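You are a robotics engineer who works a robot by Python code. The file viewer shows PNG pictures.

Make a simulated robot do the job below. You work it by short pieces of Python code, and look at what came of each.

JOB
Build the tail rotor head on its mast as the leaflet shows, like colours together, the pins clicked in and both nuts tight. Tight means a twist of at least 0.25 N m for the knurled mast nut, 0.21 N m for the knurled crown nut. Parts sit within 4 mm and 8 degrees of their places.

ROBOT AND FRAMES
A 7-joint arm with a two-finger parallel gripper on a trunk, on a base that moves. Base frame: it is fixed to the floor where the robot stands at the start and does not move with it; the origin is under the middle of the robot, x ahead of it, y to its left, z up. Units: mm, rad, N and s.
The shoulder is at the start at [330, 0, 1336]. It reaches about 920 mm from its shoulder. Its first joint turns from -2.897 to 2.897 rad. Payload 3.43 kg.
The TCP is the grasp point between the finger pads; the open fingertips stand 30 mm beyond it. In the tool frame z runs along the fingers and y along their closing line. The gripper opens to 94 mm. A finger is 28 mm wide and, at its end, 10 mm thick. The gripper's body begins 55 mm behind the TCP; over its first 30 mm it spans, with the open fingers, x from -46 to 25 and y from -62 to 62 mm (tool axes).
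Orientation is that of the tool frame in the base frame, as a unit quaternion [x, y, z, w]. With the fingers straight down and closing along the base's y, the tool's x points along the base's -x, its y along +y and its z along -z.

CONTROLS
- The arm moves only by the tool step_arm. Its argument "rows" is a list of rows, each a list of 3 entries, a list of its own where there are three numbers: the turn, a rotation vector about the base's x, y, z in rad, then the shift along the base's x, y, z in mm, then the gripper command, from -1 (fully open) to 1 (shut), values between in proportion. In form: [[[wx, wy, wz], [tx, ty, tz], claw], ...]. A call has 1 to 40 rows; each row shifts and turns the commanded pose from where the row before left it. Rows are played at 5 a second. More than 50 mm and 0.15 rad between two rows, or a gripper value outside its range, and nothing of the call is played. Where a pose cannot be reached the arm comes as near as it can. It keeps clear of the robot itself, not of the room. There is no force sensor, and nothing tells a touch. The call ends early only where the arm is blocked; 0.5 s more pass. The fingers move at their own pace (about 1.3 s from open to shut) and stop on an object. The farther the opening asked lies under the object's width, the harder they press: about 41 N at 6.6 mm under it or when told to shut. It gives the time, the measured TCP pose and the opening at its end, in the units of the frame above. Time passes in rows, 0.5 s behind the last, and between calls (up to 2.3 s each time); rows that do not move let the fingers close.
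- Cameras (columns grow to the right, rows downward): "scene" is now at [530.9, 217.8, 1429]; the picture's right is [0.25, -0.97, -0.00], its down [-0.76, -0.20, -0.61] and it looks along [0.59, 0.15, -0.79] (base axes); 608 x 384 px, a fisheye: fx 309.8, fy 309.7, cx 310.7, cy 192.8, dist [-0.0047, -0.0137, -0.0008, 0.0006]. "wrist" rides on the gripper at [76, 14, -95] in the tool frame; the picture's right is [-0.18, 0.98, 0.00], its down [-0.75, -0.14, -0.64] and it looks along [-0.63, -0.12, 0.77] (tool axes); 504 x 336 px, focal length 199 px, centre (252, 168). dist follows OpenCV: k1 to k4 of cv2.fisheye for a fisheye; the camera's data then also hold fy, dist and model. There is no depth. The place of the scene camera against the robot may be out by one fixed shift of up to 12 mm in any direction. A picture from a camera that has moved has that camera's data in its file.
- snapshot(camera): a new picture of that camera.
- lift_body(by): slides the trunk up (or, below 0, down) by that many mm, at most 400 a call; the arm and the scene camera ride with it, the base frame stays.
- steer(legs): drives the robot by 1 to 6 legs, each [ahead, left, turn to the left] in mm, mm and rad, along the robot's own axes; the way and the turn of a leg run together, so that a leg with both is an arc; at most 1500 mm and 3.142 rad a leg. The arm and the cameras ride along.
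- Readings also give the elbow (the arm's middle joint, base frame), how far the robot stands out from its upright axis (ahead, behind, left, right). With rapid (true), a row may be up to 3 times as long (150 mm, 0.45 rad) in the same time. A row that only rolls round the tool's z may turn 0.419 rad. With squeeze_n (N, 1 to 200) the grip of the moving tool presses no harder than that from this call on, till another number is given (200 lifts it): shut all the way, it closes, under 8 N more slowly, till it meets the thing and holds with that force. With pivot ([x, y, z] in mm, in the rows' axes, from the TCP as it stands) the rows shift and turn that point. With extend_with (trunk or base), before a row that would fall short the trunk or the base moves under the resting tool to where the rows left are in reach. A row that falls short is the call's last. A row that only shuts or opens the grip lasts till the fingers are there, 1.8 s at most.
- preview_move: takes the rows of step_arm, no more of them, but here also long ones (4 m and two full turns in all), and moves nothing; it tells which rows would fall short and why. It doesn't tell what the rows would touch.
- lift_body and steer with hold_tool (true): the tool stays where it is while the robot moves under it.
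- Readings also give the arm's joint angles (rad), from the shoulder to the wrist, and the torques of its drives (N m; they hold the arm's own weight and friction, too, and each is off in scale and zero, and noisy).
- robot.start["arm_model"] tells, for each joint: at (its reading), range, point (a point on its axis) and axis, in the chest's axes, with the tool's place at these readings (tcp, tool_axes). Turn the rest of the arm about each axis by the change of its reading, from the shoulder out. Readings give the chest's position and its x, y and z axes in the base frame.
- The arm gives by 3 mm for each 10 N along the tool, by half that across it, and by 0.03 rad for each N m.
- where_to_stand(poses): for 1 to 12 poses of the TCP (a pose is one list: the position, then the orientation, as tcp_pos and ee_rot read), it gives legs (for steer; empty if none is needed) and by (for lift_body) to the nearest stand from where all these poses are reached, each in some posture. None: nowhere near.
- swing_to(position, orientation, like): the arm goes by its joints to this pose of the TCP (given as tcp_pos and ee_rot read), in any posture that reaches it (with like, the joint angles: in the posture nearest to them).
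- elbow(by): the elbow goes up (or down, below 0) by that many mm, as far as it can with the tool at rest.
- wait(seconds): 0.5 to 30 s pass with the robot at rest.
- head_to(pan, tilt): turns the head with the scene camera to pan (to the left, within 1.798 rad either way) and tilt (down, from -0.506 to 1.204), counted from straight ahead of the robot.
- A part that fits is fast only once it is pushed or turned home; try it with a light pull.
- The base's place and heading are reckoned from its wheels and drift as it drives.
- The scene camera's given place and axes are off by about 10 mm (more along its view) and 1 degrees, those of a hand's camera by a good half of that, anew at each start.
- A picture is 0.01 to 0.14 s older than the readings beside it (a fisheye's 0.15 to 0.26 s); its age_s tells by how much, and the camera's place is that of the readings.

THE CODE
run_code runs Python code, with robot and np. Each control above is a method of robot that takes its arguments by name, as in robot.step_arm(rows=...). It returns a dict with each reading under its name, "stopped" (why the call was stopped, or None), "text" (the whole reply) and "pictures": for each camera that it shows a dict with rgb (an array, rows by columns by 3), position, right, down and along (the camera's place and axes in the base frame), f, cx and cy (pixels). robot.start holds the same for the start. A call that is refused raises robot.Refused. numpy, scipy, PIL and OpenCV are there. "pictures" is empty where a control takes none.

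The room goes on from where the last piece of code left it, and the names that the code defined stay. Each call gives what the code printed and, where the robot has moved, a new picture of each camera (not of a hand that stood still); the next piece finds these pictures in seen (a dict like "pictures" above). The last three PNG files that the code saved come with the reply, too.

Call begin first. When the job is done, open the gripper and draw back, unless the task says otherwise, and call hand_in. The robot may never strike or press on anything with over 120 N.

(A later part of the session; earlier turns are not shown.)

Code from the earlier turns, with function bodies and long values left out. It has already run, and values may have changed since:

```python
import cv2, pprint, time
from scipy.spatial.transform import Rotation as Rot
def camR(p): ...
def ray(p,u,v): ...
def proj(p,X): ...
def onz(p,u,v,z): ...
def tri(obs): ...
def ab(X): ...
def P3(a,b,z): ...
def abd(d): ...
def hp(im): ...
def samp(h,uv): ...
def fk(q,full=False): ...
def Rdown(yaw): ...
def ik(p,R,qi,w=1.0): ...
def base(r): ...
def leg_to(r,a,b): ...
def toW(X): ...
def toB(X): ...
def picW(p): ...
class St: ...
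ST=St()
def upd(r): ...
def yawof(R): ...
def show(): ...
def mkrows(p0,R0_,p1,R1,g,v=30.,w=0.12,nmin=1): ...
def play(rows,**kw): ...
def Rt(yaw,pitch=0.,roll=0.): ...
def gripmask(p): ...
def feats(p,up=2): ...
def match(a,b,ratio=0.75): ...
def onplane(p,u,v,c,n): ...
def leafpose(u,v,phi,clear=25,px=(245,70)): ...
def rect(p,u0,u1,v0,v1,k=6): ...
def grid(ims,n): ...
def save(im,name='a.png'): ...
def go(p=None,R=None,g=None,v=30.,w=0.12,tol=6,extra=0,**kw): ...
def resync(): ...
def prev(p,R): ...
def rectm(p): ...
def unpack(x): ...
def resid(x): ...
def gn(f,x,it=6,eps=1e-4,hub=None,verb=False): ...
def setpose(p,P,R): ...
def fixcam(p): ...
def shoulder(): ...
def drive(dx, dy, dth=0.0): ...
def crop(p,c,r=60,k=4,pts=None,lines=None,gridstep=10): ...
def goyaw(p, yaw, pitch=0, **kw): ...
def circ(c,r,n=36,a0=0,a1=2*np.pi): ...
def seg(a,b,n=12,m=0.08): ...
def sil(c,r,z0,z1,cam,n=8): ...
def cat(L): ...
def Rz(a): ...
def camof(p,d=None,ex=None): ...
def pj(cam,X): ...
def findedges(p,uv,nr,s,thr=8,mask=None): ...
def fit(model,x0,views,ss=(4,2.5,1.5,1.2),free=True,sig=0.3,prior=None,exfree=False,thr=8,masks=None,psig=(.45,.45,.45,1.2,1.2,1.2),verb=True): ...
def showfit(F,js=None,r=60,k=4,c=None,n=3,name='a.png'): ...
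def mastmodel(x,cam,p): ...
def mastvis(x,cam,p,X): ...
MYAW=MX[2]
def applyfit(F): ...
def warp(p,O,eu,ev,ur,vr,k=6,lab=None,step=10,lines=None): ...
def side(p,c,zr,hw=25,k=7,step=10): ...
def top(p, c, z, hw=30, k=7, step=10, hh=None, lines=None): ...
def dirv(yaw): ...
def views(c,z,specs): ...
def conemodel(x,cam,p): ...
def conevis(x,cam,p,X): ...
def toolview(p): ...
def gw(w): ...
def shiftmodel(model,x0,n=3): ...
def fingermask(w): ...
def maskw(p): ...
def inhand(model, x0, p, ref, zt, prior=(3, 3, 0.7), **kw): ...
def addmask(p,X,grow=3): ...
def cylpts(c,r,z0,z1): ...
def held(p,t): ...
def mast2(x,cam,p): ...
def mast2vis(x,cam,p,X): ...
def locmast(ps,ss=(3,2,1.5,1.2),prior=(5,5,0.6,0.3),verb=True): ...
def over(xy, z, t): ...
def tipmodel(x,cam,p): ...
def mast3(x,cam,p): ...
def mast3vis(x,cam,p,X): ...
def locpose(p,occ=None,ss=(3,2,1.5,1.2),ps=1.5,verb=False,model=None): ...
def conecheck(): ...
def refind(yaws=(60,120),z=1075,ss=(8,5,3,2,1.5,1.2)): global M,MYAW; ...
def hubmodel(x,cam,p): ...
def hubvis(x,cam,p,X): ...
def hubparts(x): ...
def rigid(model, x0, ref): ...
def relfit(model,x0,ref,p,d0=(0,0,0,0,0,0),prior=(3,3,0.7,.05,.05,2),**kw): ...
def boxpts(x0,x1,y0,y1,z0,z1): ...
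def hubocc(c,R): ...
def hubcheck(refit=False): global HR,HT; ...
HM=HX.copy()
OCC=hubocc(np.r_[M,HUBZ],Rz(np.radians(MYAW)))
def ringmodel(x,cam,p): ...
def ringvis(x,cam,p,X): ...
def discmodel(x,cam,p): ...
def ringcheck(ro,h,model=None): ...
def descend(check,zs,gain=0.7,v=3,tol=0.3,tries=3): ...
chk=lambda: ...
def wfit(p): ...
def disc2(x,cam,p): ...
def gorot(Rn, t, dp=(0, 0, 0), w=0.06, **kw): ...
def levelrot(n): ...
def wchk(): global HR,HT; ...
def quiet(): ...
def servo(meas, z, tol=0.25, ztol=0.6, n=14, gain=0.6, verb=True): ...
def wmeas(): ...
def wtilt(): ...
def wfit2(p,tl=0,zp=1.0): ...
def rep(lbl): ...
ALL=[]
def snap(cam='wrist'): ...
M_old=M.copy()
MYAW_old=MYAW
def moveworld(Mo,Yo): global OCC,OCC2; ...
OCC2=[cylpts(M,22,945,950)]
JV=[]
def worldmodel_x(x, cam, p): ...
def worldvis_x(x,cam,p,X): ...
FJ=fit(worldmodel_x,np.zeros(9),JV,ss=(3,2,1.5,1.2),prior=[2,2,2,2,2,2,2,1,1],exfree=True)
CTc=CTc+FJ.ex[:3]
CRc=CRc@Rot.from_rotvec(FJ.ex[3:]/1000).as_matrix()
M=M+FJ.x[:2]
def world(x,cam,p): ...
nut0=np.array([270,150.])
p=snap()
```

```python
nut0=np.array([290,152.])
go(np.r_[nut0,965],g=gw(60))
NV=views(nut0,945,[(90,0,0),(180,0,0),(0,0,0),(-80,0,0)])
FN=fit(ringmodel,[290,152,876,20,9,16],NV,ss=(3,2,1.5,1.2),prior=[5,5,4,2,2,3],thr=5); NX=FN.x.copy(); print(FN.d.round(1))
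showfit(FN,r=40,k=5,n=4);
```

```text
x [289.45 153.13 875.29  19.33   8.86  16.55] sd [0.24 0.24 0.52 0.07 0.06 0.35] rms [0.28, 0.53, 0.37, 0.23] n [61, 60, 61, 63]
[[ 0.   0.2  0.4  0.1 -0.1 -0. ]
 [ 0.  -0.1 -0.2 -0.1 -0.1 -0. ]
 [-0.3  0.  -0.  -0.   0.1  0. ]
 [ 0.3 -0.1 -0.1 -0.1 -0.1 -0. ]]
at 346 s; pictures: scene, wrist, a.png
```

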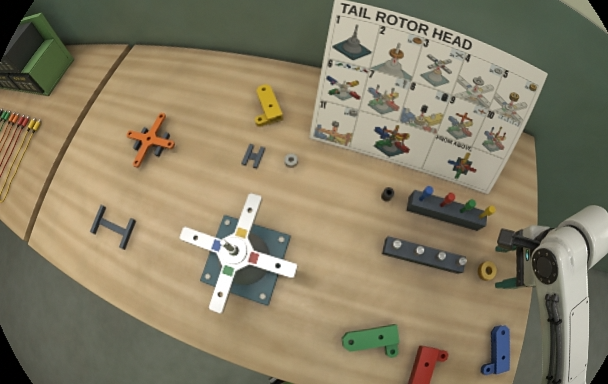

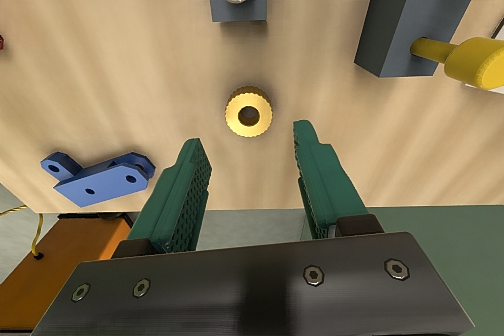

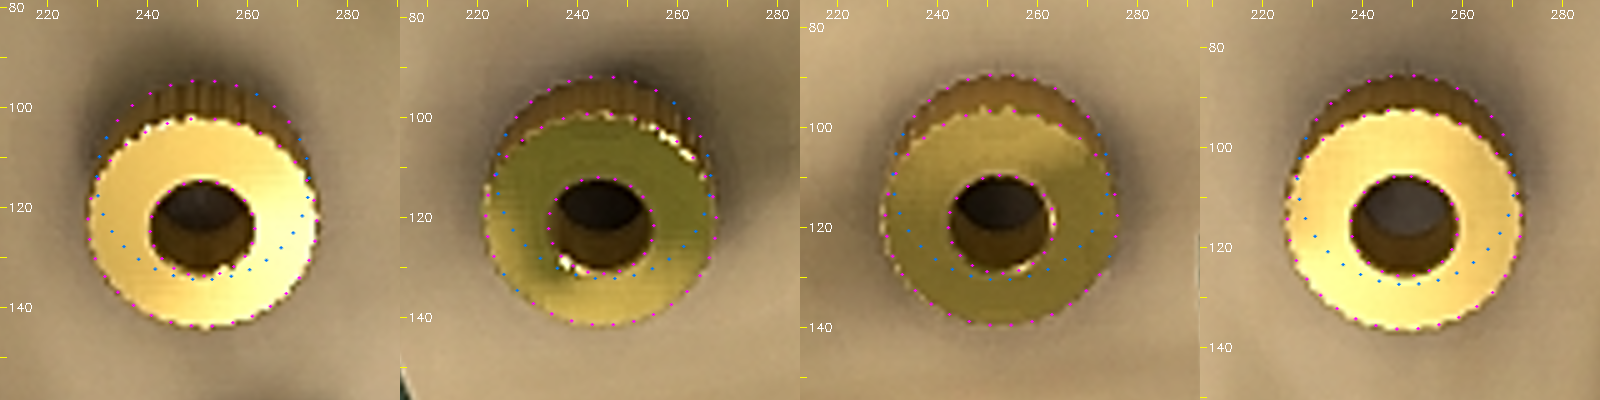

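```python
goyaw(np.r_[NX[:2],945],90,g=gw(56)); go(np.r_[NX[:2],905],v=10,extra=1)
def objmeas(model,X0,zp=0.4,thr=5,ss=(3,2,1.5,1.2)):
    def f():
        p=snap(); ST.lp=p
        F=fit(rigid(model,X0,X0[:3]),np.zeros(6),[p],free=False,prior=[3,3,zp,.05,.05,.01],thr=thr,ss=ss,verb=False); ST.lF=F
        c=X0[:3]+F.x[:3]; ST.lt=p['R'].T@(c-p['P'])
        return (c-p['P'])[:2],p['P'][2]-F.x[2]
    return f
servo(objmeas(ringmodel,NX),893,tol=0.35,n=6); print(ST.lt)
go(g=1.0,squeeze_n=30,extra=2); show()
go(ST.cp+[0,0,40],v=8,extra=1); p=snap()
F=relfit(ringmodel,NX,NX[:3],p,d0=np.r_[held(p,[0,0,ST.lt[2]])-NX[:3],0,0,0],prior=(2,2,.4,1,1,.01),thr=5); showfit(F,r=60,k=6,c=F.c); HT=F.t.copy()
```

```text
servo 4 need [-0.08  0.14] z 892.91 P-cmd [ 1.  -4.6 -0.5]
[-0.164  0.026 17.625]
p [289.4 153.9 893.4] yaw 89.9 z-axis [-0.003 -0.001 -1.   ] w 38.8 q [ 1.26  1.29 -2.38  2.1   0.85 -1.09 -0.43] t 358.3
x [ 1.7  -0.76 39.34 -0.54  0.18  0.  ] sd [0.1  0.18 0.28 0.39 0.57 0.01] rms [0.22] n [47]
in tool [ 0.872 -0.573 17.706] world [291.15  152.371 914.628] [-0.537  0.176  0.   ]
at 360 s; pictures: scene, wrist, a.png
```

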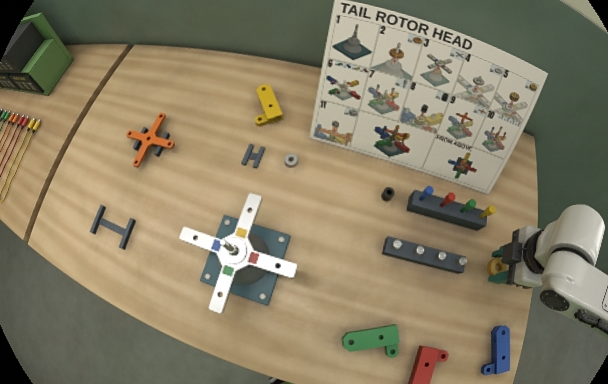

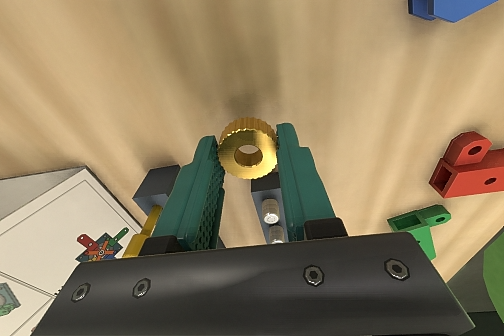

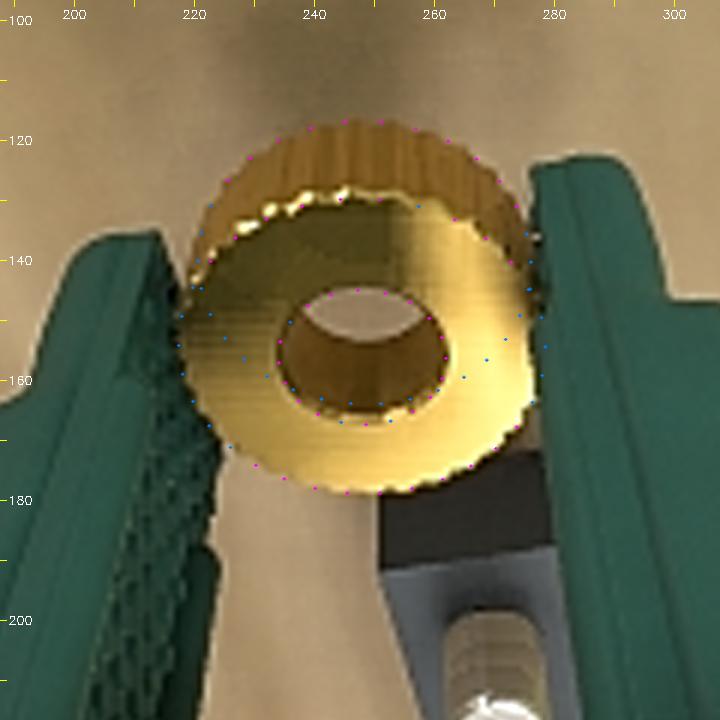

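```python
go([ST.cp[0],ST.cp[1],1040],v=20); go([300,400,1070]); goyaw(np.r_[M,1070],270); show(); print(ST.r['text'].split('\n')[7:9], ST.err)
def nutmeas(ro=20,h=16,refit=False):
    p=snap(); c=held(p,HT); F=locpose(p,[cylpts(c,ro,c[2]-h,c[2])],model=world); ST.lp=p; ST.lF=F
    hb=held(p,HT+[0,0,h]); return M-hb[:2],hb[2]
d,z=servo(nutmeas,1026,tol=0.8,ztol=1.5,n=4,gain=0.8)
if np.linalg.norm(d)<1.2:
    d,z=servo(nutmeas,990,tol=0.8,ztol=1.5,n=3)
    d,z=servo(nutmeas,974,tol=0.25,ztol=0.8,n=8)
p=ST.lp; F=relfit(ringmodel,NX,NX[:3],p,d0=np.r_[held(p,HT)-NX[:3],0,0,0],prior=(2,2,.3,1,1,.01),thr=5); print(ST.tau)
save(np.hstack([showfit(ST.lF,r=120,k=3,c=[M[0],M[1],950],name=None),showfit(F,r=60,k=6,c=F.c,name=None)]))
```

```text
p [ 181.6  625.6 1069.8] yaw -89.8 z-axis [ 0.002 -0.001 -1.   ] w 38.8 q [-0.1   1.6  -1.97  2.21  1.35 -1.23 -2.37] t 370.1
["joints allow a turn about the tool's z of: [5.585, -0.698]", 'trunk travel left (down, up): [-592.0, 18.0]'] [ 2.052 -3.067 -0.2  ]
Traceback (most recent call last):
  File "code68", line 6, in <module>
    d,z=servo(nutmeas,1026,tol=0.8,ztol=1.5,n=4,gain=0.8)
        ~~~~~^^^^^^^^^^^^^^^^^^^^^^^^^^^^^^^^^^^^^^^^^^^^
  File "code58", line 7, in servo
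    go(ST.cp+np.r_[d*gain,dz*(0.85 if abs(dz)>ztol else 0.3)],v=max(2,abs(dz)/5),extra=1)
    ~~^^^^^^^^^^^^^^^^^^^^^^^^^^^^^^^^^^^^^^^^^^^^^^^^^^^^^^^^^^^^^^^^^^^^^^^^^^^^^^^^^^^
  File "code18", line 11, in go
    raise RuntimeError('short %s %s\n%s'%(ST.err,ST.rerr,r['text'][:500]))
RuntimeError: short [ 1.549 -6.029 -1.948] [ 0.001 -0.003  0.004]
time_s: 371.3
tcp_pos: [1307.6, 544.5, 1059.3]
ee_rot: [0.939, 0.344, 0.001, 0.001]
width: 38.8
joint angles: [-0.106, 1.585, -1.986, 2.199, 1.328, -1.23, -2.367]
joint torques: [-3.45, 20.83, 9.32, 0.61, -0.84, -0.1, 0.19]
elbow: [1179.3, 249.4, 1384.8]
joints allow a turn about the tool's z of: [5.585, -0.698]
trunk travel left (down, up): [-592.0, 18.0]
robot x, y, heading: [672.0, 733.2, -0.869]
stands out: [769.0, 450.0, 468.0, 343.0]
chest position: [886.6, 481.5, 1394.2]
chest axes: [[0.6
at 371 s; pictures: scene, wrist
```

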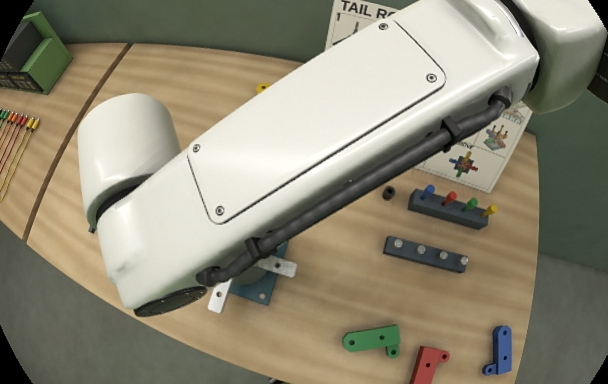

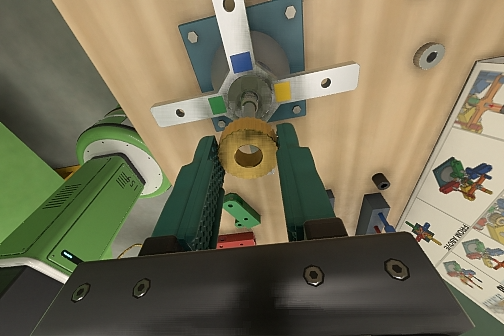

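```python
print(ST.r['text']); print(ST.cp,ST.p)
for q in ALL[-3:]: print(q['cp'],q['tp'],q['P'])
upd(robot.wait(seconds=1)); print(ST.p)
upd(robot.elbow(by=-110)); show(); print(toW(ST.r['elbow']))
resync()
for dd in [(0,3,0),(0,0,5),(3,0,0),(0,-3,0),(-3,0,-5),(0,3,0)]:
    go(ST.cp+dd,extra=1); print(ST.err,ST.r['chest position'],ST.r['robot x, y, heading'])
```

```text
time_s: 371.3
tcp_pos: [1307.6, 544.5, 1059.3]
ee_rot: [0.939, 0.344, 0.001, 0.001]
width: 38.8
joint angles: [-0.106, 1.585, -1.986, 2.199, 1.328, -1.23, -2.367]
joint torques: [-3.45, 20.83, 9.32, 0.61, -0.84, -0.1, 0.19]
elbow: [1179.3, 249.4, 1384.8]
joints allow a turn about the tool's z of: [5.585, -0.698]
trunk travel left (down, up): [-592.0, 18.0]
robot x, y, heading: [672.0, 733.2, -0.869]
stands out: [769.0, 450.0, 468.0, 343.0]
chest position: [886.6, 481.5, 1394.2]
chest axes: [[0.6454, -0.7638, -0.0002], [0.7638, 0.6454, -0.0001], [0.0002, -0.0001, 1.0]]
head pan, tilt: [0.302, 1.201]
[ 178.154  631.502 1061.248] [ 179.702  625.473 1059.3  ]
[289.064 157.712 893.262] [290.463 152.694 892.9  ] [290.099 153.08  892.724]
[289.064 157.712 933.262] [290.916 154.011 932.5  ] [290.638 153.274 932.335]
[ 179.558  628.636 1070.   ] [ 181.61   625.569 1069.8  ] [ 181.836  624.253 1070.005]
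[ 179.715  625.332 1059.4  ]
p [ 180.2  625.7 1058.8] yaw -89.9 z-axis [ 0.003  0.001 -1.   ] w 38.8 q [-0.02  1.27 -1.8   2.19  1.2  -1.57 -2.47] t 373.5
[ 307.424  308.839 1279.8  ]
[-1.306  0.577  1.5  ] [887.4, 482.0, 1398.4] [672.0, 733.2, -0.869]
[-0.829  1.612  2.6  ] [887.4, 481.9, 1398.4] [672.0, 733.2, -0.869]
[-0.217  1.715  2.8  ] [887.4, 481.9, 1398.3] [672.0, 733.2, -0.869]
[-0.137  2.166  1.2  ] [887.4, 481.9, 1398.3] [672.0, 733.2, -0.869]
[1.469 2.684 1.3  ] [887.4, 481.9, 1398.3] [672.0, 733.2, -0.869]
[-0.96   0.678  3.6  ] [887.4, 482.0, 1398.4] [672.0, 733.2, -0.869]
at 377 s; pictures: scene, wrist
```

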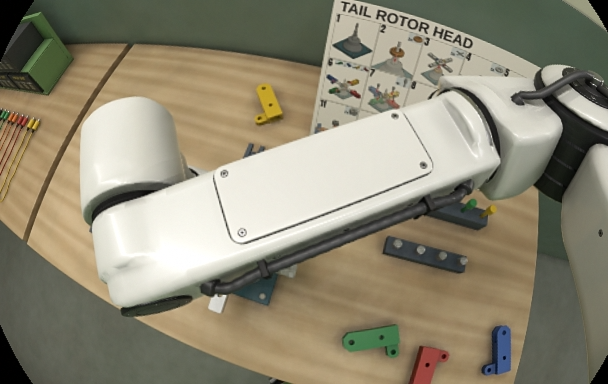

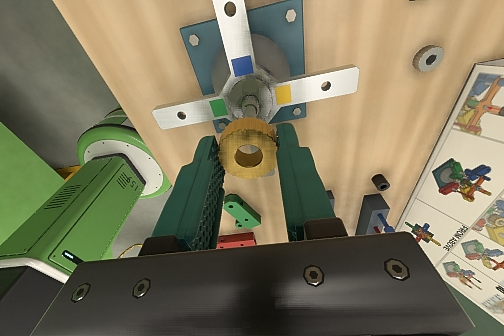

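```python
d,z=servo(nutmeas,1026,tol=0.8,ztol=1.5,n=4,gain=0.8)
if np.linalg.norm(d)<1.2:
    d,z=servo(nutmeas,990,tol=0.8,ztol=1.5,n=3)
    d,z=servo(nutmeas,974,tol=0.25,ztol=0.8,n=8)
p=ST.lp; F=relfit(ringmodel,NX,NX[:3],p,d0=np.r_[held(p,HT)-NX[:3],0,0,0],prior=(2,2,.3,1,1,.01),thr=5); print(ST.tau,ST.r['elbow'],ST.lF.rms,ST.lF.n,ST.lF.dd)
save(np.hstack([showfit(ST.lF,r=120,k=3,c=[M[0],M[1],950],name=None),showfit(F,r=60,k=6,c=F.c,name=None)]))
```

```text
servo 2 need [-0.1  -0.07] z 1025.89 P-cmd [0.5 1.8 2.5]
servo 2 need [0.43 0.26] z 990.43 P-cmd [0.1 1.5 2.6]
servo 2 need [-0.23 -0.06] z 974.1 P-cmd [0.8 1.7 2.1]
x [-109.59  475.6   114.77    0.37    0.4     0.  ] sd [0.12 0.17 0.24 0.47 0.69 0.01] rms [0.44] n [43]
in tool [ 0.89  -0.478 17.751] world [179.869 628.733 990.059] [0.369 0.402 0.   ]
[-2.51 19.5   9.    3.33 -1.01 -0.12  0.12] [1138.2, 250.0, 1253.9] [0.19] [187] [ 0.566 -0.496  0.364 -0.172  1.093  0.195]
at 382 s; pictures: scene, wrist, a.png
```

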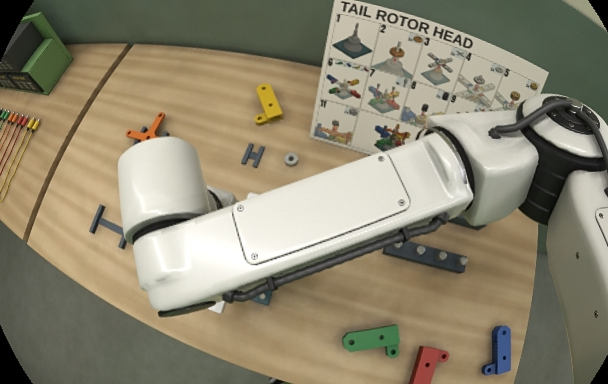

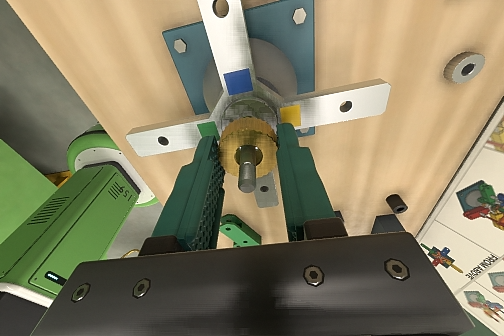

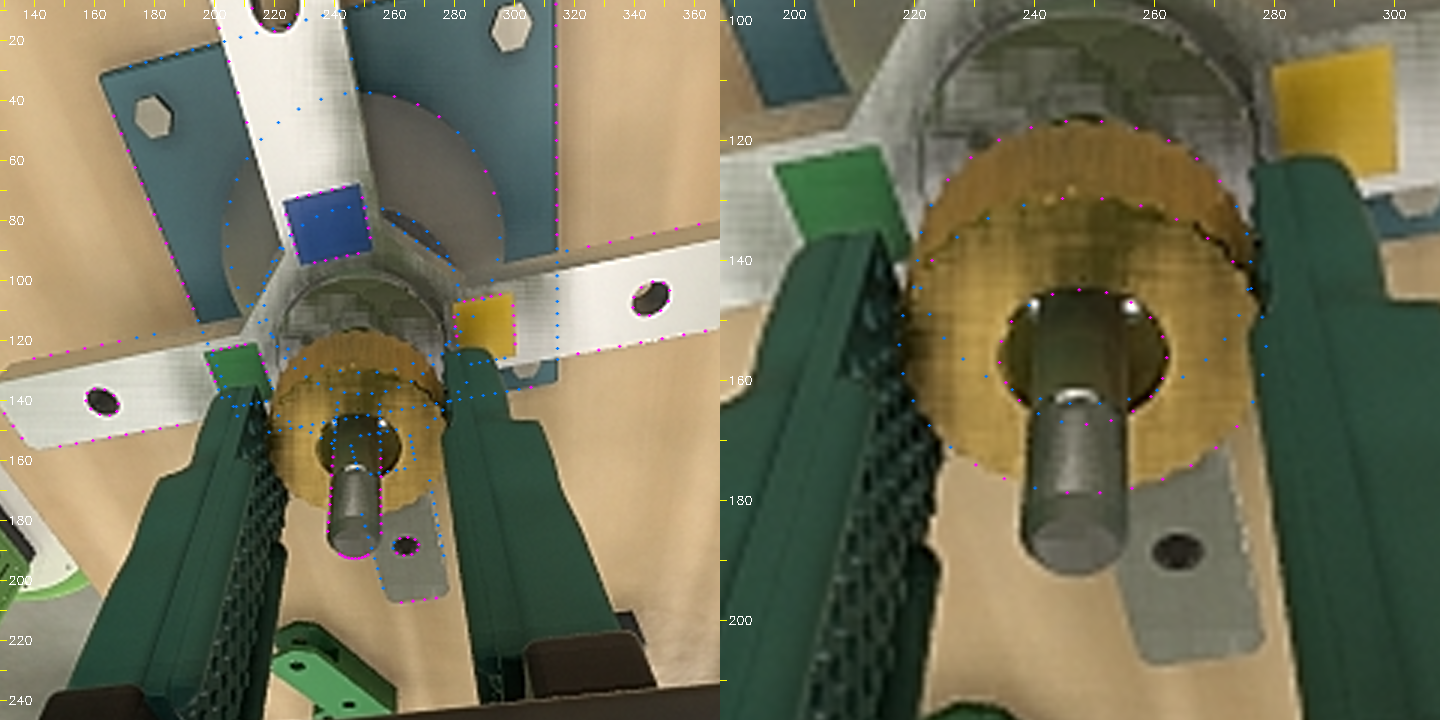

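```python
for i in range(14):
    go(ST.cp+np.r_[d*0.4 if i<3 else [0,0],-1.5],extra=1,tol=9); d,z=nutmeas(); k=ST.lp['P']-ST.cp; print(round(z,2),d.round(2),k.round(2),ST.tau)
    if k[2]>4.4: break
p=ST.lp; F=relfit(ringmodel,NX,NX[:3],p,d0=np.r_[held(p,HT)-NX[:3],0,0,0],prior=(2,2,1,3,3,.01),thr=5)
```

```text
972.87 [0.27 0.03] [0.43 1.64 2.39] [-2.99 19.23  8.87  3.02 -1.05  0.03  0.03]
971.28 [-0.11 -0.12] [0.72 1.79 2.3 ] [-3.37 18.55  8.83  2.67 -0.99  0.02  0.1 ]
969.56 [-0.31 -0.24] [0.95 1.94 2.09] [-3.12 19.54  9.12  3.33 -0.99  0.04  0.1 ]
968.18 [ 0.14 -0.12] [0.48 1.81 2.21] [-3.26 19.18  9.59  3.13 -0.81  0.04  0.11]
966.45 [ 0.48 -0.01] [0.14 1.69 1.97] [-3.49 19.49  8.44  3.5  -0.93  0.    0.13]
965.36 [ 0.25 -0.14] [0.38 1.82 2.39] [-3.26 19.52  9.16  3.12 -1.    0.04  0.08]
963.49 [ 0.4  -0.03] [0.24 1.72 2.01] [-3.38 19.78  8.77  4.13 -0.91  0.03  0.14]
962.45 [ 0.45 -0.17] [0.2  1.86 2.48] [-3.13 19.59  9.37  3.46 -0.84 -0.03  0.05]
961.05 [ 0.2  -0.26] [0.44 1.98 2.58] [-2.73 19.31  8.91  3.36 -1.    0.06  0.08]
959.67 [-0.03 -0.27] [0.66 1.96 2.7 ] [-3.61 19.39  8.39  3.34 -0.86  0.03  0.13]
959.67 [-0.03 -0.28] [0.65 1.97 4.2 ] [-4.05 17.88  7.5   3.78 -0.39  0.04  0.17]
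959.66 [-0.02 -0.28] [0.65 1.96 5.69] [-3.81 16.39  5.76  1.94 -0.33  0.38  0.07]
x [-109.67  475.76  100.36    2.05    1.57    0.  ] sd [0.12 0.24 0.4  0.55 0.82 0.01] rms [0.29] n [41]
in tool [ 0.844 -0.35  17.723] world [179.78  628.887 975.644] [2.053 1.572 0.   ]
at 388 s; pictures: scene, wrist
```

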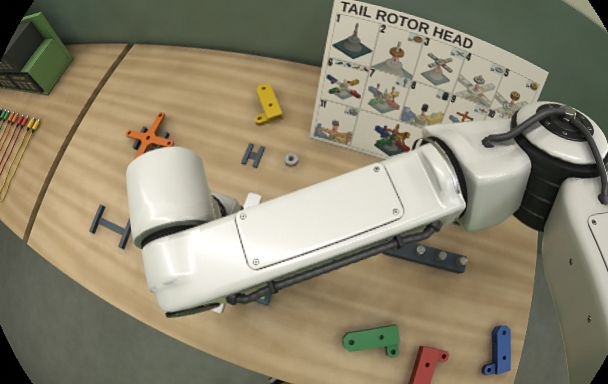

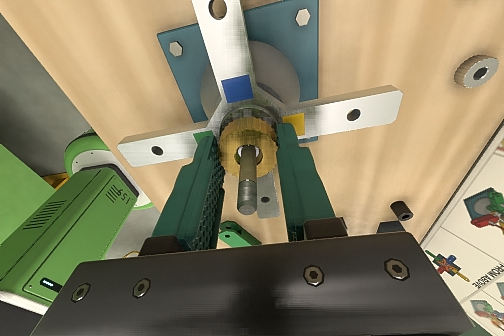

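```python
Z0=2.3
def turn(deg,dz=0.,dxy=(0,0),w=0.12,**kw):
    gorot(Rz(np.radians(deg))@ST.cR,HT,dp=np.r_[dxy,dz],w=w,**kw); ST.yaw+=deg
go(ST.cp+[0,0,1.2],extra=1,tol=9)
for i in range(7):
    turn(-45,-0.2); d,z=nutmeas(); k=ST.lp['P']-ST.cp; print(ST.yaw,round(z,2),d.round(2),k.round(2),ST.tau,round(np.degrees(yawof(ST.R@ST.cR.T@Rt(0))),2),ST.lF.rms)
    if ST.tau[6]>0.4 or k[2]<0: break
```

```text
225.0 959.35 [-0.03 -0.1 ] [0.61 1.63 4.37] [-3.34 16.13  6.48  3.27 -0.46  0.06  0.1 ] 0.17 [0.23]
180.0 958.83 [ 0.48 -0.  ] [0.15 1.45 4.06] [-2.84 15.    5.5   4.39 -0.06 -0.4   0.12] 0.17 [0.17]
135.0 958.71 [ 0.33 -0.3 ] [0.26 1.74 4.13] [-2.75 14.99  5.87  4.63  0.04 -0.58  0.2 ] 0.25 [0.19]
90.0 958.47 [ 0.02 -0.5 ] [0.48 1.91 4.1 ] [-3.73 15.63  5.6   5.6   0.32 -0.31  0.18] -0.15 [0.19]
45.0 958.23 [-0.37 -0.38] [0.77 2.   4.06] [-5.31 14.    5.24  5.67  0.33  0.27  0.03] -0.06 [0.19]
0.0 958.23 [-0.39 -0.  ] [0.83 1.79 4.26] [-5.82 15.94  7.1   5.92 -0.38  0.75  0.15] -0.03 [0.18]
-45.0 957.84 [-0.36  0.42] [0.92 1.49 4.07] [-5.24 14.99  6.18  5.82 -0.27  0.55  0.23] 0.08 [0.15]
at 402 s; pictures: scene, wrist
```

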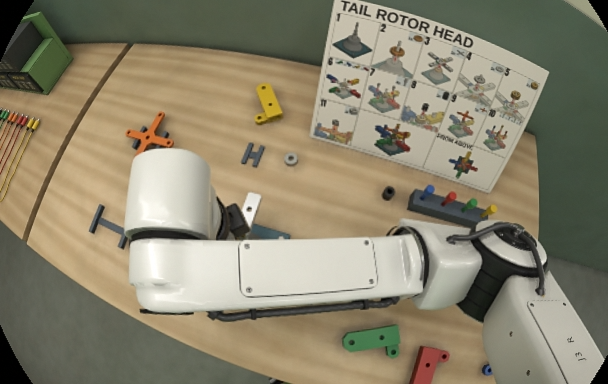

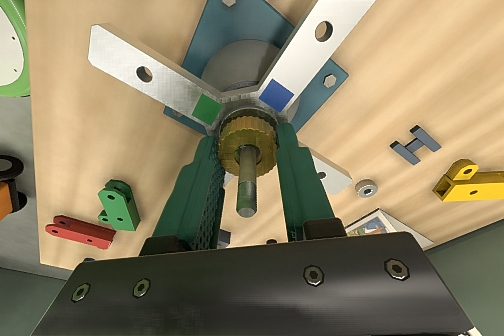

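```python
def nutz(p,X0,zguess,zp=1.0):
    F=fit(rigid(ringmodel,X0,X0[:3]),[M[0]-X0[0],M[1]-X0[1],zguess-X0[2],0,0,0],[p],free=False,prior=[.15,.15,zp,.05,.05,.01],thr=5,ss=(2,1.5,1.2),verb=False)
    return X0[2]+F.x[2]
def axismeas(ro,ztop,h):
    def f():
        p=snap(); F=locpose(p,[cylpts(M,ro,ztop-h,ztop)],model=world); ST.lp=p; ST.lF=F
        return M-held(p,[0,0,22])[:2],p['P'][2]
    return f
def rewind(ztop,wopen,ro,h,tz,yaw=270,sq=30):
    global HT
    go(g=gw(wopen),extra=2,tol=9)
    HT=np.array([0,0,tz]); turn(yaw-ST.yaw,w=0.14)
    servo(axismeas(ro,ztop,h),ztop+tz,tol=0.35,ztol=0.6,n=5)
    ST.k0=ST.lp['P']-ST.cp
    go(g=1.0,squeeze_n=sq,extra=2,tol=9)
ztop=957.84+16
for s_ in range(3):
    rewind(ztop,54,20,16,17.7); d,z=nutmeas(); print('gripped',ST.w,round(z,2),'nut top seen',round(nutz(ST.lp,NX,ztop),2),ST.r['elbow'][2])
    go(ST.cp+[0,0,-0.8],tol=9); bad=False
    for i in range(3):
        turn(-105,-0.583); d,z=nutmeas(); k=ST.lp['P']-ST.cp-ST.k0; print(ST.yaw,round(z,2),d.round(2),k.round(2),ST.tau[6])
        if ST.tau[6]>0.35: bad=True; break
    ztop=nutz(ST.lp,NX,z+16); print('nut top',ztop)
    if bad: break
```

```text
Traceback (most recent call last):
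  File "code73", line 19, in <module>
    rewind(ztop,54,20,16,17.7); d,z=nutmeas(); print('gripped',ST.w,round(z,2),'nut top seen',round(nutz(ST.lp,NX,ztop),2),ST.r['elbow'][2])
    ~~~~~~^^^^^^^^^^^^^^^^^^^^
  File "code73", line 14, in rewind
    servo(axismeas(ro,ztop,h),ztop+tz,tol=0.35,ztol=0.6,n=5)
    ~~~~~^^^^^^^^^^^^^^^^^^^^^^^^^^^^^^^^^^^^^^^^^^^^^^^^^^^
  File "code58", line 7, in servo
    go(ST.cp+np.r_[d*gain,dz*(0.85 if abs(dz)>ztol else 0.3)],v=max(2,abs(dz)/5),extra=1)
    ~~^^^^^^^^^^^^^^^^^^^^^^^^^^^^^^^^^^^^^^^^^^^^^^^^^^^^^^^^^^^^^^^^^^^^^^^^^^^^^^^^^^^
  File "code18", line 11, in go
    raise RuntimeError('short %s %s\n%s'%(ST.err,ST.rerr,r['text'][:500]))
RuntimeError: short [ 2.451  2.21  -0.081] [0.    0.002 0.31 ]
time_s: 405.5
tcp_pos: [1311.4, 545.7, 989.1]
ee_rot: [0.875, 0.484, 0.001, 0.0]
width: 54.3
joint angles: [-0.035, 0.548, -1.449, 2.018, 0.606, -2.009, 3.012]
joint torques: [-3.09, 14.67, 5.12, 6.14, -0.71, -0.05, 0.05]
elbow: [1045.8, 362.0, 1082.7]
joints allow a turn about the tool's z of: [0.0, -6.283]
trunk travel left (down, up): [-592.0, 18.0]
robot x, y, heading: [672.0, 733.2, -0.869]
stands out: [608.0, 450.0, 468.0, 343.0]
chest position: [887.3, 483.0, 1397.7]
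chest axes: [[0.6454,
at 405 s; pictures: scene, wrist
```

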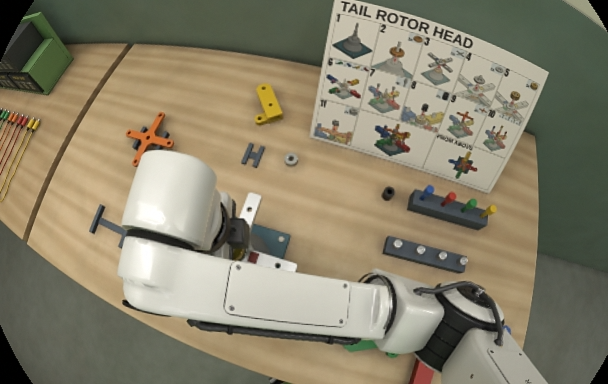

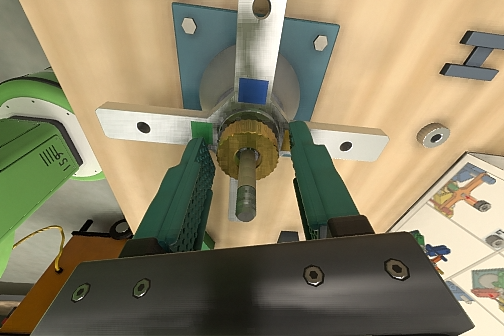

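```python
def turn(deg,dz=0.,dxy=(0,0),w=0.12,extra=2,**kw):
    n=int(max(1,np.ceil(abs(np.radians(deg))/w))); c=ST.cp+ST.cR@HT; rows=[]; p0,R0_=ST.cp.copy(),ST.cR.copy(); Rs=ST.cR.copy()
    for i in range(1,n+1):
        R=Rz(np.radians(deg)*i/n)@Rs; p1=c+np.r_[dxy,dz]*i/n-R@HT
        rows+=mkrows(p0,R0_,p1,R,ST.g,50,0.1499); p0,R0_=p1,R
    rows+=[[[0,0,0],[0,0,0],float(ST.g)]]*extra
    r=play(rows,**kw); ST.cp,ST.cR=p0,R0_; ST.yaw+=deg
    ST.rerr=Rot.from_matrix(ST.R@ST.cR.T).as_rotvec(); ST.err=ST.p-ST.cp
    if r.get('stopped') or np.linalg.norm(ST.rerr)>0.06 or np.linalg.norm(ST.err)>9: raise RuntimeError('turn short %s %s %s'%(ST.err,ST.rerr,r['text'][:400]))
resync(); ST.yaw=np.degrees(yawof(ST.R)); print(ST.yaw)
go(g=gw(70),extra=2); turn(90); show(); print(ST.r['elbow'],ST.err)
upd(robot.elbow(by=float(1260-ST.r['elbow'][2]))); show(); print(ST.r['elbow'],ST.p-ST.cp)
```

```text
-72.11318589155573
p [179.  628.3 992.4] yaw 17.9 z-axis [-0.003  0.001 -1.   ] w 70.2 q [ 0.01  1.03 -1.82  2.08  0.99 -1.63  1.81] t 410.1
[1115.2, 265.0, 1197.5] [-2.311 -0.865  3.3  ]
p [178.8 628.3 991.9] yaw 17.8 z-axis [-0.003 -0.002 -1.   ] w 70.2 q [-0.04  1.24 -1.96  2.08  1.09 -1.42  1.92] t 411.1
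[1148.9, 254.7, 1261.9] [-2.452 -0.877  2.8  ]
at 411 s; pictures: scene, wrist
```

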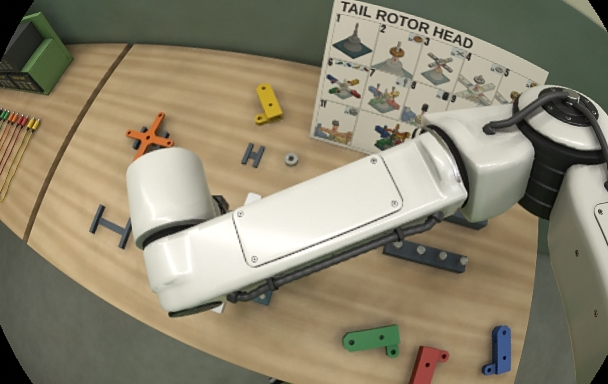

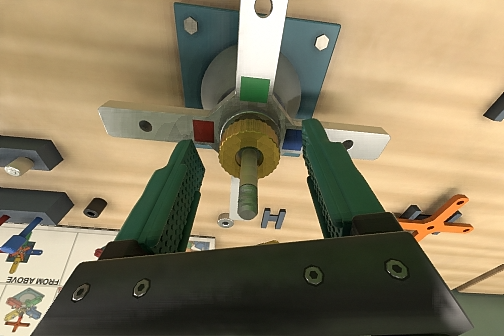

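```python
resync(); go(R=Rt(np.radians(ST.yaw)),extra=1)
def fixelbow(z=1265,tol=45):
    if abs(ST.r['elbow'][2]-z)>tol:
        e=ST.r['elbow'][2]; upd(robot.elbow(by=float(z-e))); print('elbow',e,'->',ST.r['elbow'][2])
def rewind(ztop,wopen,ro,h,tz,yaw=280,sq=30):
    global HT
    go(g=gw(wopen),extra=2,tol=9)
    HT=np.array([0,0,tz]); turn(yaw-ST.yaw,w=0.14); fixelbow()
    servo(axismeas(ro,ztop,h),ztop+tz,tol=0.35,ztol=0.6,n=5)
    ST.k0=ST.lp['P']-ST.cp
    go(g=1.0,squeeze_n=sq,extra=2,tol=9)
for s_ in range(3):
    rewind(ztop,56,20,16,17.7); d,z=nutmeas(); print('gripped',ST.w,round(z,2),'nut top seen',round(nutz(ST.lp,NX,ztop),2),ST.r['elbow'][2])
    go(ST.cp+[0,0,-0.8],tol=9); bad=False
    for i in range(3):
        turn(-100,-0.555); d,z=nutmeas(); k=ST.lp['P']-ST.cp-ST.k0; print(ST.yaw,round(z,2),d.round(2),k.round(2),ST.tau[6])
        if ST.tau[6]>0.35: bad=True; break
    ztop=nutz(ST.lp,NX,z+16); print('nut top',ztop)
    if bad: break
```

```text
elbow 1405.0 -> 1266.4
servo 2 need [-0.33  0.07] z 991.59 P-cmd [ 1.6  0.2 -0.2]
gripped 38.7 957.25 nut top seen 973.31 1264.4
180.0 956.9 [0.24 0.63] [-0.54 -0.44  0.37] 0.21
80.0 956.39 [ 0.58 -0.33] [-0.68  0.38  0.41] 0.19
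-20.0 956.05 [-0.44 -0.47] [0.   0.45 0.62] 0.12
nut top 971.9085990104537
elbow 1389.9 -> 1263.7
servo 2 need [-0.17 -0.2 ] z 989.5 P-cmd [1.1 0.5 1.7]
gripped 38.8 955.75 nut top seen 972.14 1263.3
180.0 955.27 [-0.32  0.61] [ 0.15 -0.8   0.83] 0.2
80.0 954.84 [0.63 0.14] [-0.71 -0.48  0.94] 0.17
-20.0 954.4 [-0.02 -0.58] [-0.26  0.41  1.06] 0.14
nut top 970.6479857887061
elbow 1401.4 -> 1382.4
servo 2 need [0.12 0.31] z 988.35 P-cmd [ 0.6 -0.4  3. ]
gripped 38.8 955.03 nut top seen 970.94 1382.4
180.0 954.57 [0.04 0.64] [ 0.26 -0.26  1.28] 0.11
80.0 954.06 [ 0.58 -0.26] [-0.27  0.43  1.32] 0.22
-20.0 953.66 [-0.36 -0.46] [0.35 0.73 1.48] 0.07
nut top 969.5441646537089
at 486 s; pictures: scene, wrist
```

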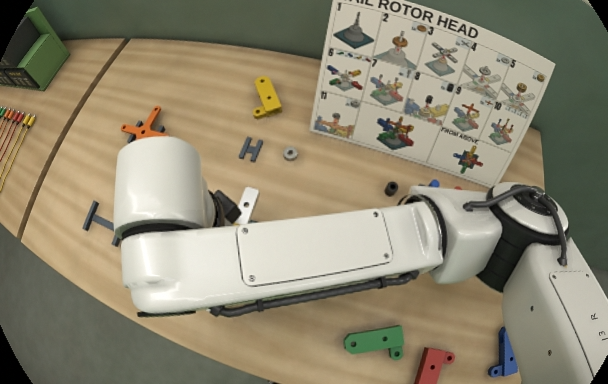

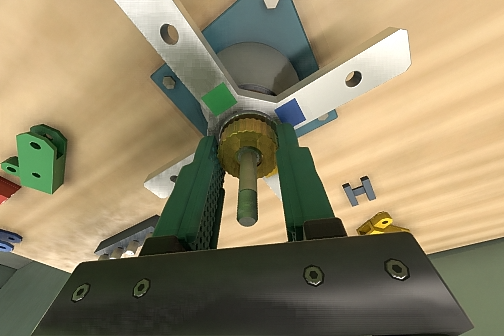

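```python
print(ST.r['text'])
P=snap('scene'); print(P['position'],P['along'])
for q in ALL[-22:-1]:
    t,R_,pts=fk(q['q'],True); print(q['q'],pts[3].round())
```

```text
time_s: 485.9
tcp_pos: [1310.5, 546.5, 988.1]
ee_rot: [0.581, 0.814, -0.001, 0.003]
width: 38.5
joint angles: [0.014, 0.922, -1.705, 2.103, 0.935, -1.789, 2.431]
joint torques: [-4.04, 15.89, 6.67, 5.29, 0.0, -0.06, 0.07]
elbow: [1101.1, 279.3, 1143.8]
joints allow a turn about the tool's z of: [0.698, -5.934]
trunk travel left (down, up): [-567.0, 43.0]
robot x, y, heading: [672.0, 733.2, -0.869]
stands out: [707.0, 450.0, 431.0, 343.0]
chest position: [887.3, 480.4, 1370.0]
chest axes: [[0.6454, -0.7639, -0.0003], [0.7639, 0.6454, -0.0001], [0.0002, -0.0001, 1.0]]
head pan, tilt: [0.302, 1.201]
[ 131.402  477.878 1441.1  ] [ 0.345  0.108 -0.932]
[-0.049  1.279 -1.944  2.112  1.122 -1.419 -2.634] [ 349.   52. -119.]
[-0.051  1.281 -1.948  2.112  1.122 -1.417 -2.632] [ 349.   53. -119.]
[-0.051  1.283 -1.948  2.112  1.122 -1.417 -2.63 ] [ 349.   53. -118.]
[-0.051  1.281 -1.95   2.112  1.119 -1.417 -2.628] [ 349.   53. -119.]
[ 0.01   0.963 -1.747  2.089  0.96  -1.733 -1.052] [ 301.   34. -217.]
[ 0.014  0.956 -1.742  2.087  0.958 -1.733  0.686] [ 300.   33. -219.]
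[ 0.019  0.902 -1.712  2.089  0.911 -1.784  2.4  ] [ 288.   32. -234.]
[-0.051  1.258 -1.96   2.093  1.098 -1.414 -2.632] [ 346.   53. -127.]
[-0.052  1.258 -1.96   2.093  1.098 -1.412 -2.632] [ 346.   53. -127.]
[-0.052  1.257 -1.963  2.089  1.096 -1.41  -2.634] [ 346.   53. -128.]
[-0.052  1.258 -1.962  2.089  1.098 -1.41  -2.634] [ 346.   53. -127.]
[ 0.017  0.927 -1.752  2.068  0.922 -1.733 -1.073] [ 293.   32. -228.]
[ 0.023  0.909 -1.74   2.072  0.911 -1.747  0.66 ] [ 289.   30. -233.]
[ 0.021  0.89  -1.731  2.066  0.892 -1.766  2.4  ] [ 285.   31. -238.]
[-0.222  1.662 -2.206  2.135  1.278 -0.995 -2.456] [356. 111.  12.]
[-0.222  1.662 -2.206  2.135  1.278 -0.995 -2.456] [356. 111.  12.]
[-0.222  1.662 -2.206  2.135  1.278 -0.995 -2.456] [356. 111.  12.]
[-0.22   1.662 -2.204  2.131  1.283 -0.995 -2.461] [356. 111.  12.]
[-0.115  1.459 -2.051  2.119  1.213 -1.232 -0.801] [360.  75. -58.]
[-0.03   1.227 -1.89   2.119  1.112 -1.491  0.843] [ 344.   46. -136.]
[ 0.014  0.922 -1.705  2.103  0.935 -1.789  2.431] [ 293.   33. -228.]
at 486 s; pictures: none, as the robot has not moved
```

```python
go(g=gw(64),extra=2,tol=9)
upd(robot.lift_body(by=25,hold_tool=True)); print(ST.p-ST.cp,ST.r['chest position'])
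def lag(): return float(np.degrees(Rot.from_matrix(ST.lp['R']@ST.cR.T).as_rotvec()[2]))
for s_ in range(3):
    rewind(ztop,56,20,16,17.7,yaw=250,sq=25); d,z=nutmeas(); print('gripped',ST.w,round(z,2),'nut top seen',round(nutz(ST.lp,NX,ztop),2),ST.r['elbow'][2],ST.r['chest position'][2])
    go(ST.cp+[0,0,-0.5],tol=9); bad=False
    for i in range(4 if s_<2 else 8):
        st=60 if s_<2 else 30
        turn(-st,-1.5*st/360,extra=1); d,z=nutmeas(); k=ST.lp['P']-ST.cp-ST.k0; print(round(ST.yaw),round(z,2),d.round(2),k.round(2),ST.tau[6],round(lag(),2))
        if ST.tau[6]>0.33: bad=True; break
    ztop=nutz(ST.lp,NX,z+16); print('nut top',ztop)
    if bad: break
```

```text
[ 1.199 -0.64   4.753] [887.5, 481.1, 1396.6]
elbow 1390.8 -> 1267.8
servo 0 need [-0.34  0.03] z 987.58 P-cmd [ 1.1 -0.1  4.7]
gripped 38.2 953.67 nut top seen 969.4 1269.0 1398.4
190 953.42 [0.12 0.54] [-0.36 -0.54  0.29] 0.1 -0.56
130 953.22 [0.54 0.18] [-0.79 -0.26  0.34] 0.17 -0.44
70 952.95 [ 0.37 -0.31] [-0.73  0.23  0.33] 0.11 -0.63
10 952.78 [ 0.02 -0.55] [-0.47  0.57  0.41] 0.16 -0.62
nut top 968.4814082489343
elbow 1368.8 -> 1273.8
servo 1 need [0.26 0.1 ] z 986.36 P-cmd [ 0.8 -0.   5.8]
gripped 38.4 952.07 nut top seen 968.56 1273.8 1397.5
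190 951.81 [-0.05  0.56] [ 0.31 -0.33 -0.11] 0.09 -0.4
130 951.73 [0.41 0.43] [ 0.04 -0.3   0.07] 0.11 -0.47
70 951.34 [ 0.5  -0.19] [-0.04  0.19 -0.07] 0.17 -0.65
10 951.22 [ 0.21 -0.56] [0.08 0.52 0.06] 0.18 -0.69
nut top 967.3107005090026
elbow 1368.6 -> 1275.4
Traceback (most recent call last):
  File "code77", line 6, in <module>
    rewind(ztop,56,20,16,17.7,yaw=250,sq=25); d,z=nutmeas(); print('gripped',ST.w,round(z,2),'nut top seen',round(nutz(ST.lp,NX,ztop),2),ST.r['elbow'][2],ST.r['chest position'][2])
    ~~~~~~^^^^^^^^^^^^^^^^^^^^^^^^^^^^^^^^^^
  File "code75", line 10, in rewind
    servo(axismeas(ro,ztop,h),ztop+tz,tol=0.35,ztol=0.6,n=5)
    ~~~~~^^^^^^^^^^^^^^^^^^^^^^^^^^^^^^^^^^^^^^^^^^^^^^^^^^^
  File "code58", line 7, in servo
    go(ST.cp+np.r_[d*gain,dz*(0.85 if abs(dz)>ztol else 0.3)],v=max(2,abs(dz)/5),extra=1)
    ~~^^^^^^^^^^^^^^^^^^^^^^^^^^^^^^^^^^^^^^^^^^^^^^^^^^^^^^^^^^^^^^^^^^^^^^^^^^^^^^^^^^^
  File "code18", line 11, in go
    raise RuntimeError('short %s %s\n%s'%(ST.err,ST.rerr,r['text'][:500]))
RuntimeError: short [1.434 0.889 6.269] [-0.002 -0.003 -0.02 ]
time_s: 538.2
tcp_pos: [1311.0, 547.0, 984.7]
ee_rot: [0.986, 0.164, 0.0, 0.002]
width: 56.3
joint angles: [-0.066, 1.278, -1.997, 2.073, 1.1, -1.367, -2.087]
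joint torques: [-3.65, 20.53, 8.44, 2.59, -0.88, 0.06, 0.11]
elbow: [1158.3, 256.9, 1276.9]
joints allow a turn about the tool's z of: [5.585, -1.047]
trunk travel left (down, up): [-592.0, 18.0]
robot x, y, heading: [672.0, 733.2, -0.869]
stands out: [757.0, 450.0, 460.0, 343.0]
chest position: [886.4, 481.4, 1397.6]
chest axes: [[0.6454,
at 538 s; pictures: scene, wrist
```

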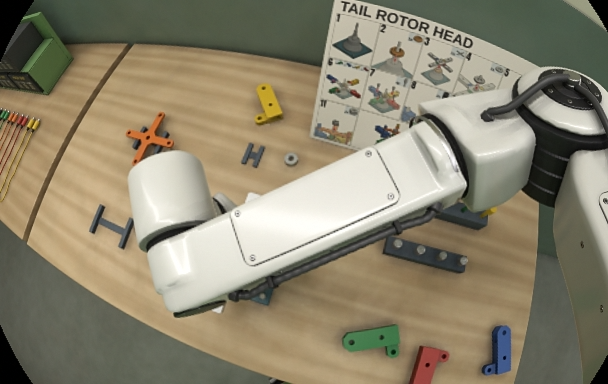

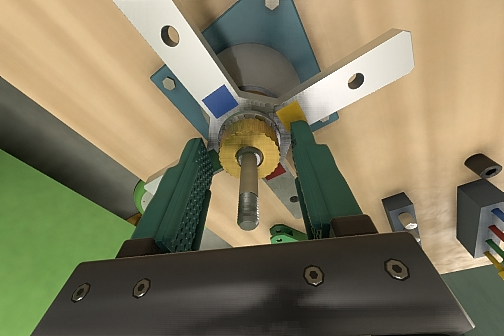

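```python
def level():
    resync(); y=np.degrees(yawof(ST.R)); ST.yaw=y+360*round((ST.yaw-y)/360); go(R=Rt(np.radians(ST.yaw)),extra=1)
def fixelbow(z=1265,tol=45):
    if abs(ST.r['elbow'][2]-z)>tol:
        e=ST.r['elbow'][2]; upd(robot.elbow(by=float(z-e))); print('elbow',e,'->',ST.r['elbow'][2]); level()
level()
rewind(ztop,56,20,16,17.7,yaw=250,sq=25); d,z=nutmeas(); print('gripped',ST.w,round(z,2),'nut top seen',round(nutz(ST.lp,NX,ztop),2),ST.r['elbow'][2],ST.r['chest position'][2])
go(ST.cp+[0,0,-0.3],tol=9)
def screw(n,st,lim=0.33,pitch=1.5,meas=None):
    for i in range(n):
        turn(-st,-pitch*st/360,extra=1); d,z=(meas or nutmeas)(); k=ST.lp['P']-ST.cp-ST.k0; print(round(ST.yaw),round(z,2),d.round(2),k.round(2),ST.tau[6],round(lag(),2),ST.w)
        if ST.tau[6]>lim: return True,z
    return False,z
hit,z=screw(12,20)
ztop=nutz(ST.lp,NX,z+16); print('nut top',ztop,hit)
```

```text
servo 1 need [ 0.1  -0.01] z 984.99 P-cmd [-0.3 -0.9  0.2]
gripped 38.2 951.27 nut top seen 967.27 1274.3 1397.6
230 951.15 [-0.41  0.26] [ 0.53 -0.23  0.24] 0.2 0.52 38.2
210 951.08 [-0.35  0.44] [ 0.47 -0.42  0.26] 0.17 0.63 38.2
190 950.99 [-0.26  0.51] [ 0.36 -0.55  0.25] 0.1 0.69 38.2
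170 950.96 [-0.09  0.54] [ 0.2  -0.57  0.3 ] 0.1 0.58 38.2
150 950.96 [0.08 0.53] [ 0.02 -0.56  0.38] 0.23 0.54 38.2
130 950.94 [0.27 0.38] [-0.21 -0.39  0.45] 0.4 0.8 38.2
nut top 967.2769180320602 True
at 548 s; pictures: scene, wrist
```

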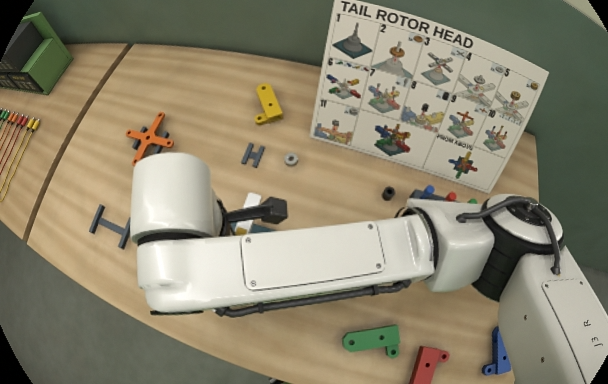

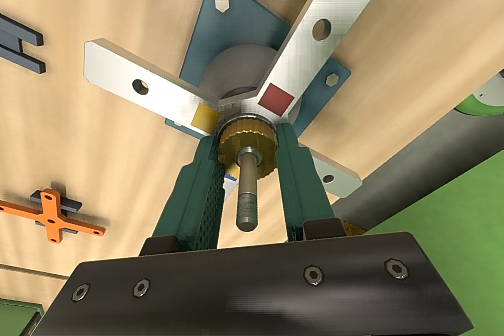

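```python
def tau7(n=5):
    t=[]
    for i in range(n): upd(robot.wait(seconds=0.5)); t.append(ST.tau[6])
    return np.round(np.mean(t),3),np.round(np.std(t),3)
print(tau7())
for i in range(6):
    turn(-5,0,extra=1); d,z=nutmeas(); t=tau7(4); print(round(ST.yaw),round(z,2),d.round(2),t,round(lag(),2),ST.w)
    if t[0]>0.6: break
```

```text
(np.float64(0.334), np.float64(0.057))
125 950.91 [0.33 0.46] (np.float64(0.358), np.float64(0.037)) 1.04 38.2
120 950.88 [0.32 0.29] (np.float64(0.328), np.float64(0.088)) 1.18 38.2
115 950.72 [ 0.4  -0.16] (np.float64(0.452), np.float64(0.073)) 0.88 38.2
110 950.65 [ 0.42 -0.19] (np.float64(0.418), np.float64(0.093)) 1.28 38.2
105 950.8 [0.45 0.03] (np.float64(0.455), np.float64(0.099)) 1.29 38.2
100 950.74 [0.48 0.01] (np.float64(0.525), np.float64(0.1)) 1.17 38.6
at 566 s; pictures: scene, wrist
```

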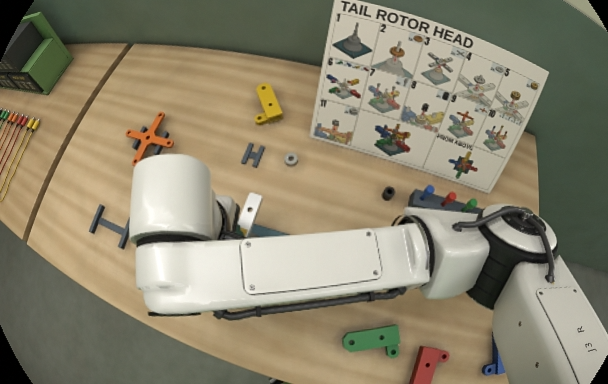

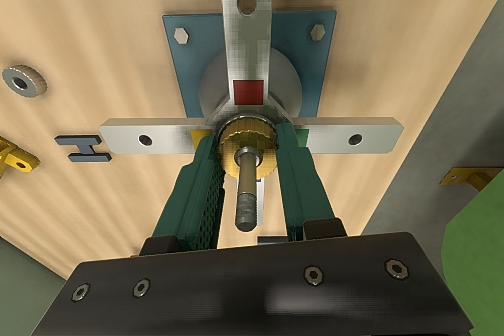

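```python
seq=ALL[-8:]
go(g=1.0,squeeze_n=45,extra=3,tol=9); d,z=nutmeas(); seq.append(ST.lp); print(tau7(5),lag(),ST.w)
for i in range(5):
    turn(-5,0,extra=1); d,z=nutmeas(); seq.append(ST.lp); t=tau7(6); print(round(ST.yaw),round(z,2),d.round(2),t,round(lag(),2),ST.w)
    if t[0]>0.62: break
def unroll(p,c,r0=15,r1=23,z=None):
    A,R_=np.meshgrid(np.radians(np.arange(-70,70,0.1))+yawof(p['R'])+np.pi,np.arange(r0,r1,0.125))
    uv=proj(p,np.stack([c[0]+R_*np.cos(A),c[1]+R_*np.sin(A),0*A+c[2]],-1)).astype(np.float32)
    return cv2.remap(p['rgb'],uv[...,0],uv[...,1],cv2.INTER_CUBIC)
save(np.vstack([unroll(q,np.r_[M,ztop],17,26) for q in seq]))
```

```text
(np.float64(0.26), np.float64(0.06)) 0.5136698789980102 37.8
95 950.62 [ 0.49 -0.22] (np.float64(0.475), np.float64(0.209)) 1.52 37.8
90 950.36 [ 0.4  -0.81] (np.float64(0.467), np.float64(0.106)) 1.45 37.8
85 950.61 [ 0.4  -0.33] (np.float64(0.557), np.float64(0.083)) 1.35 38.3
80 950.89 [ 0.43 -0.03] (np.float64(0.59), np.float64(0.18)) 1.73 38.0
75 950.76 [ 0.4  -0.21] (np.float64(0.542), np.float64(0.132)) 1.62 38.0
at 588 s; pictures: scene, wrist, a.png
```

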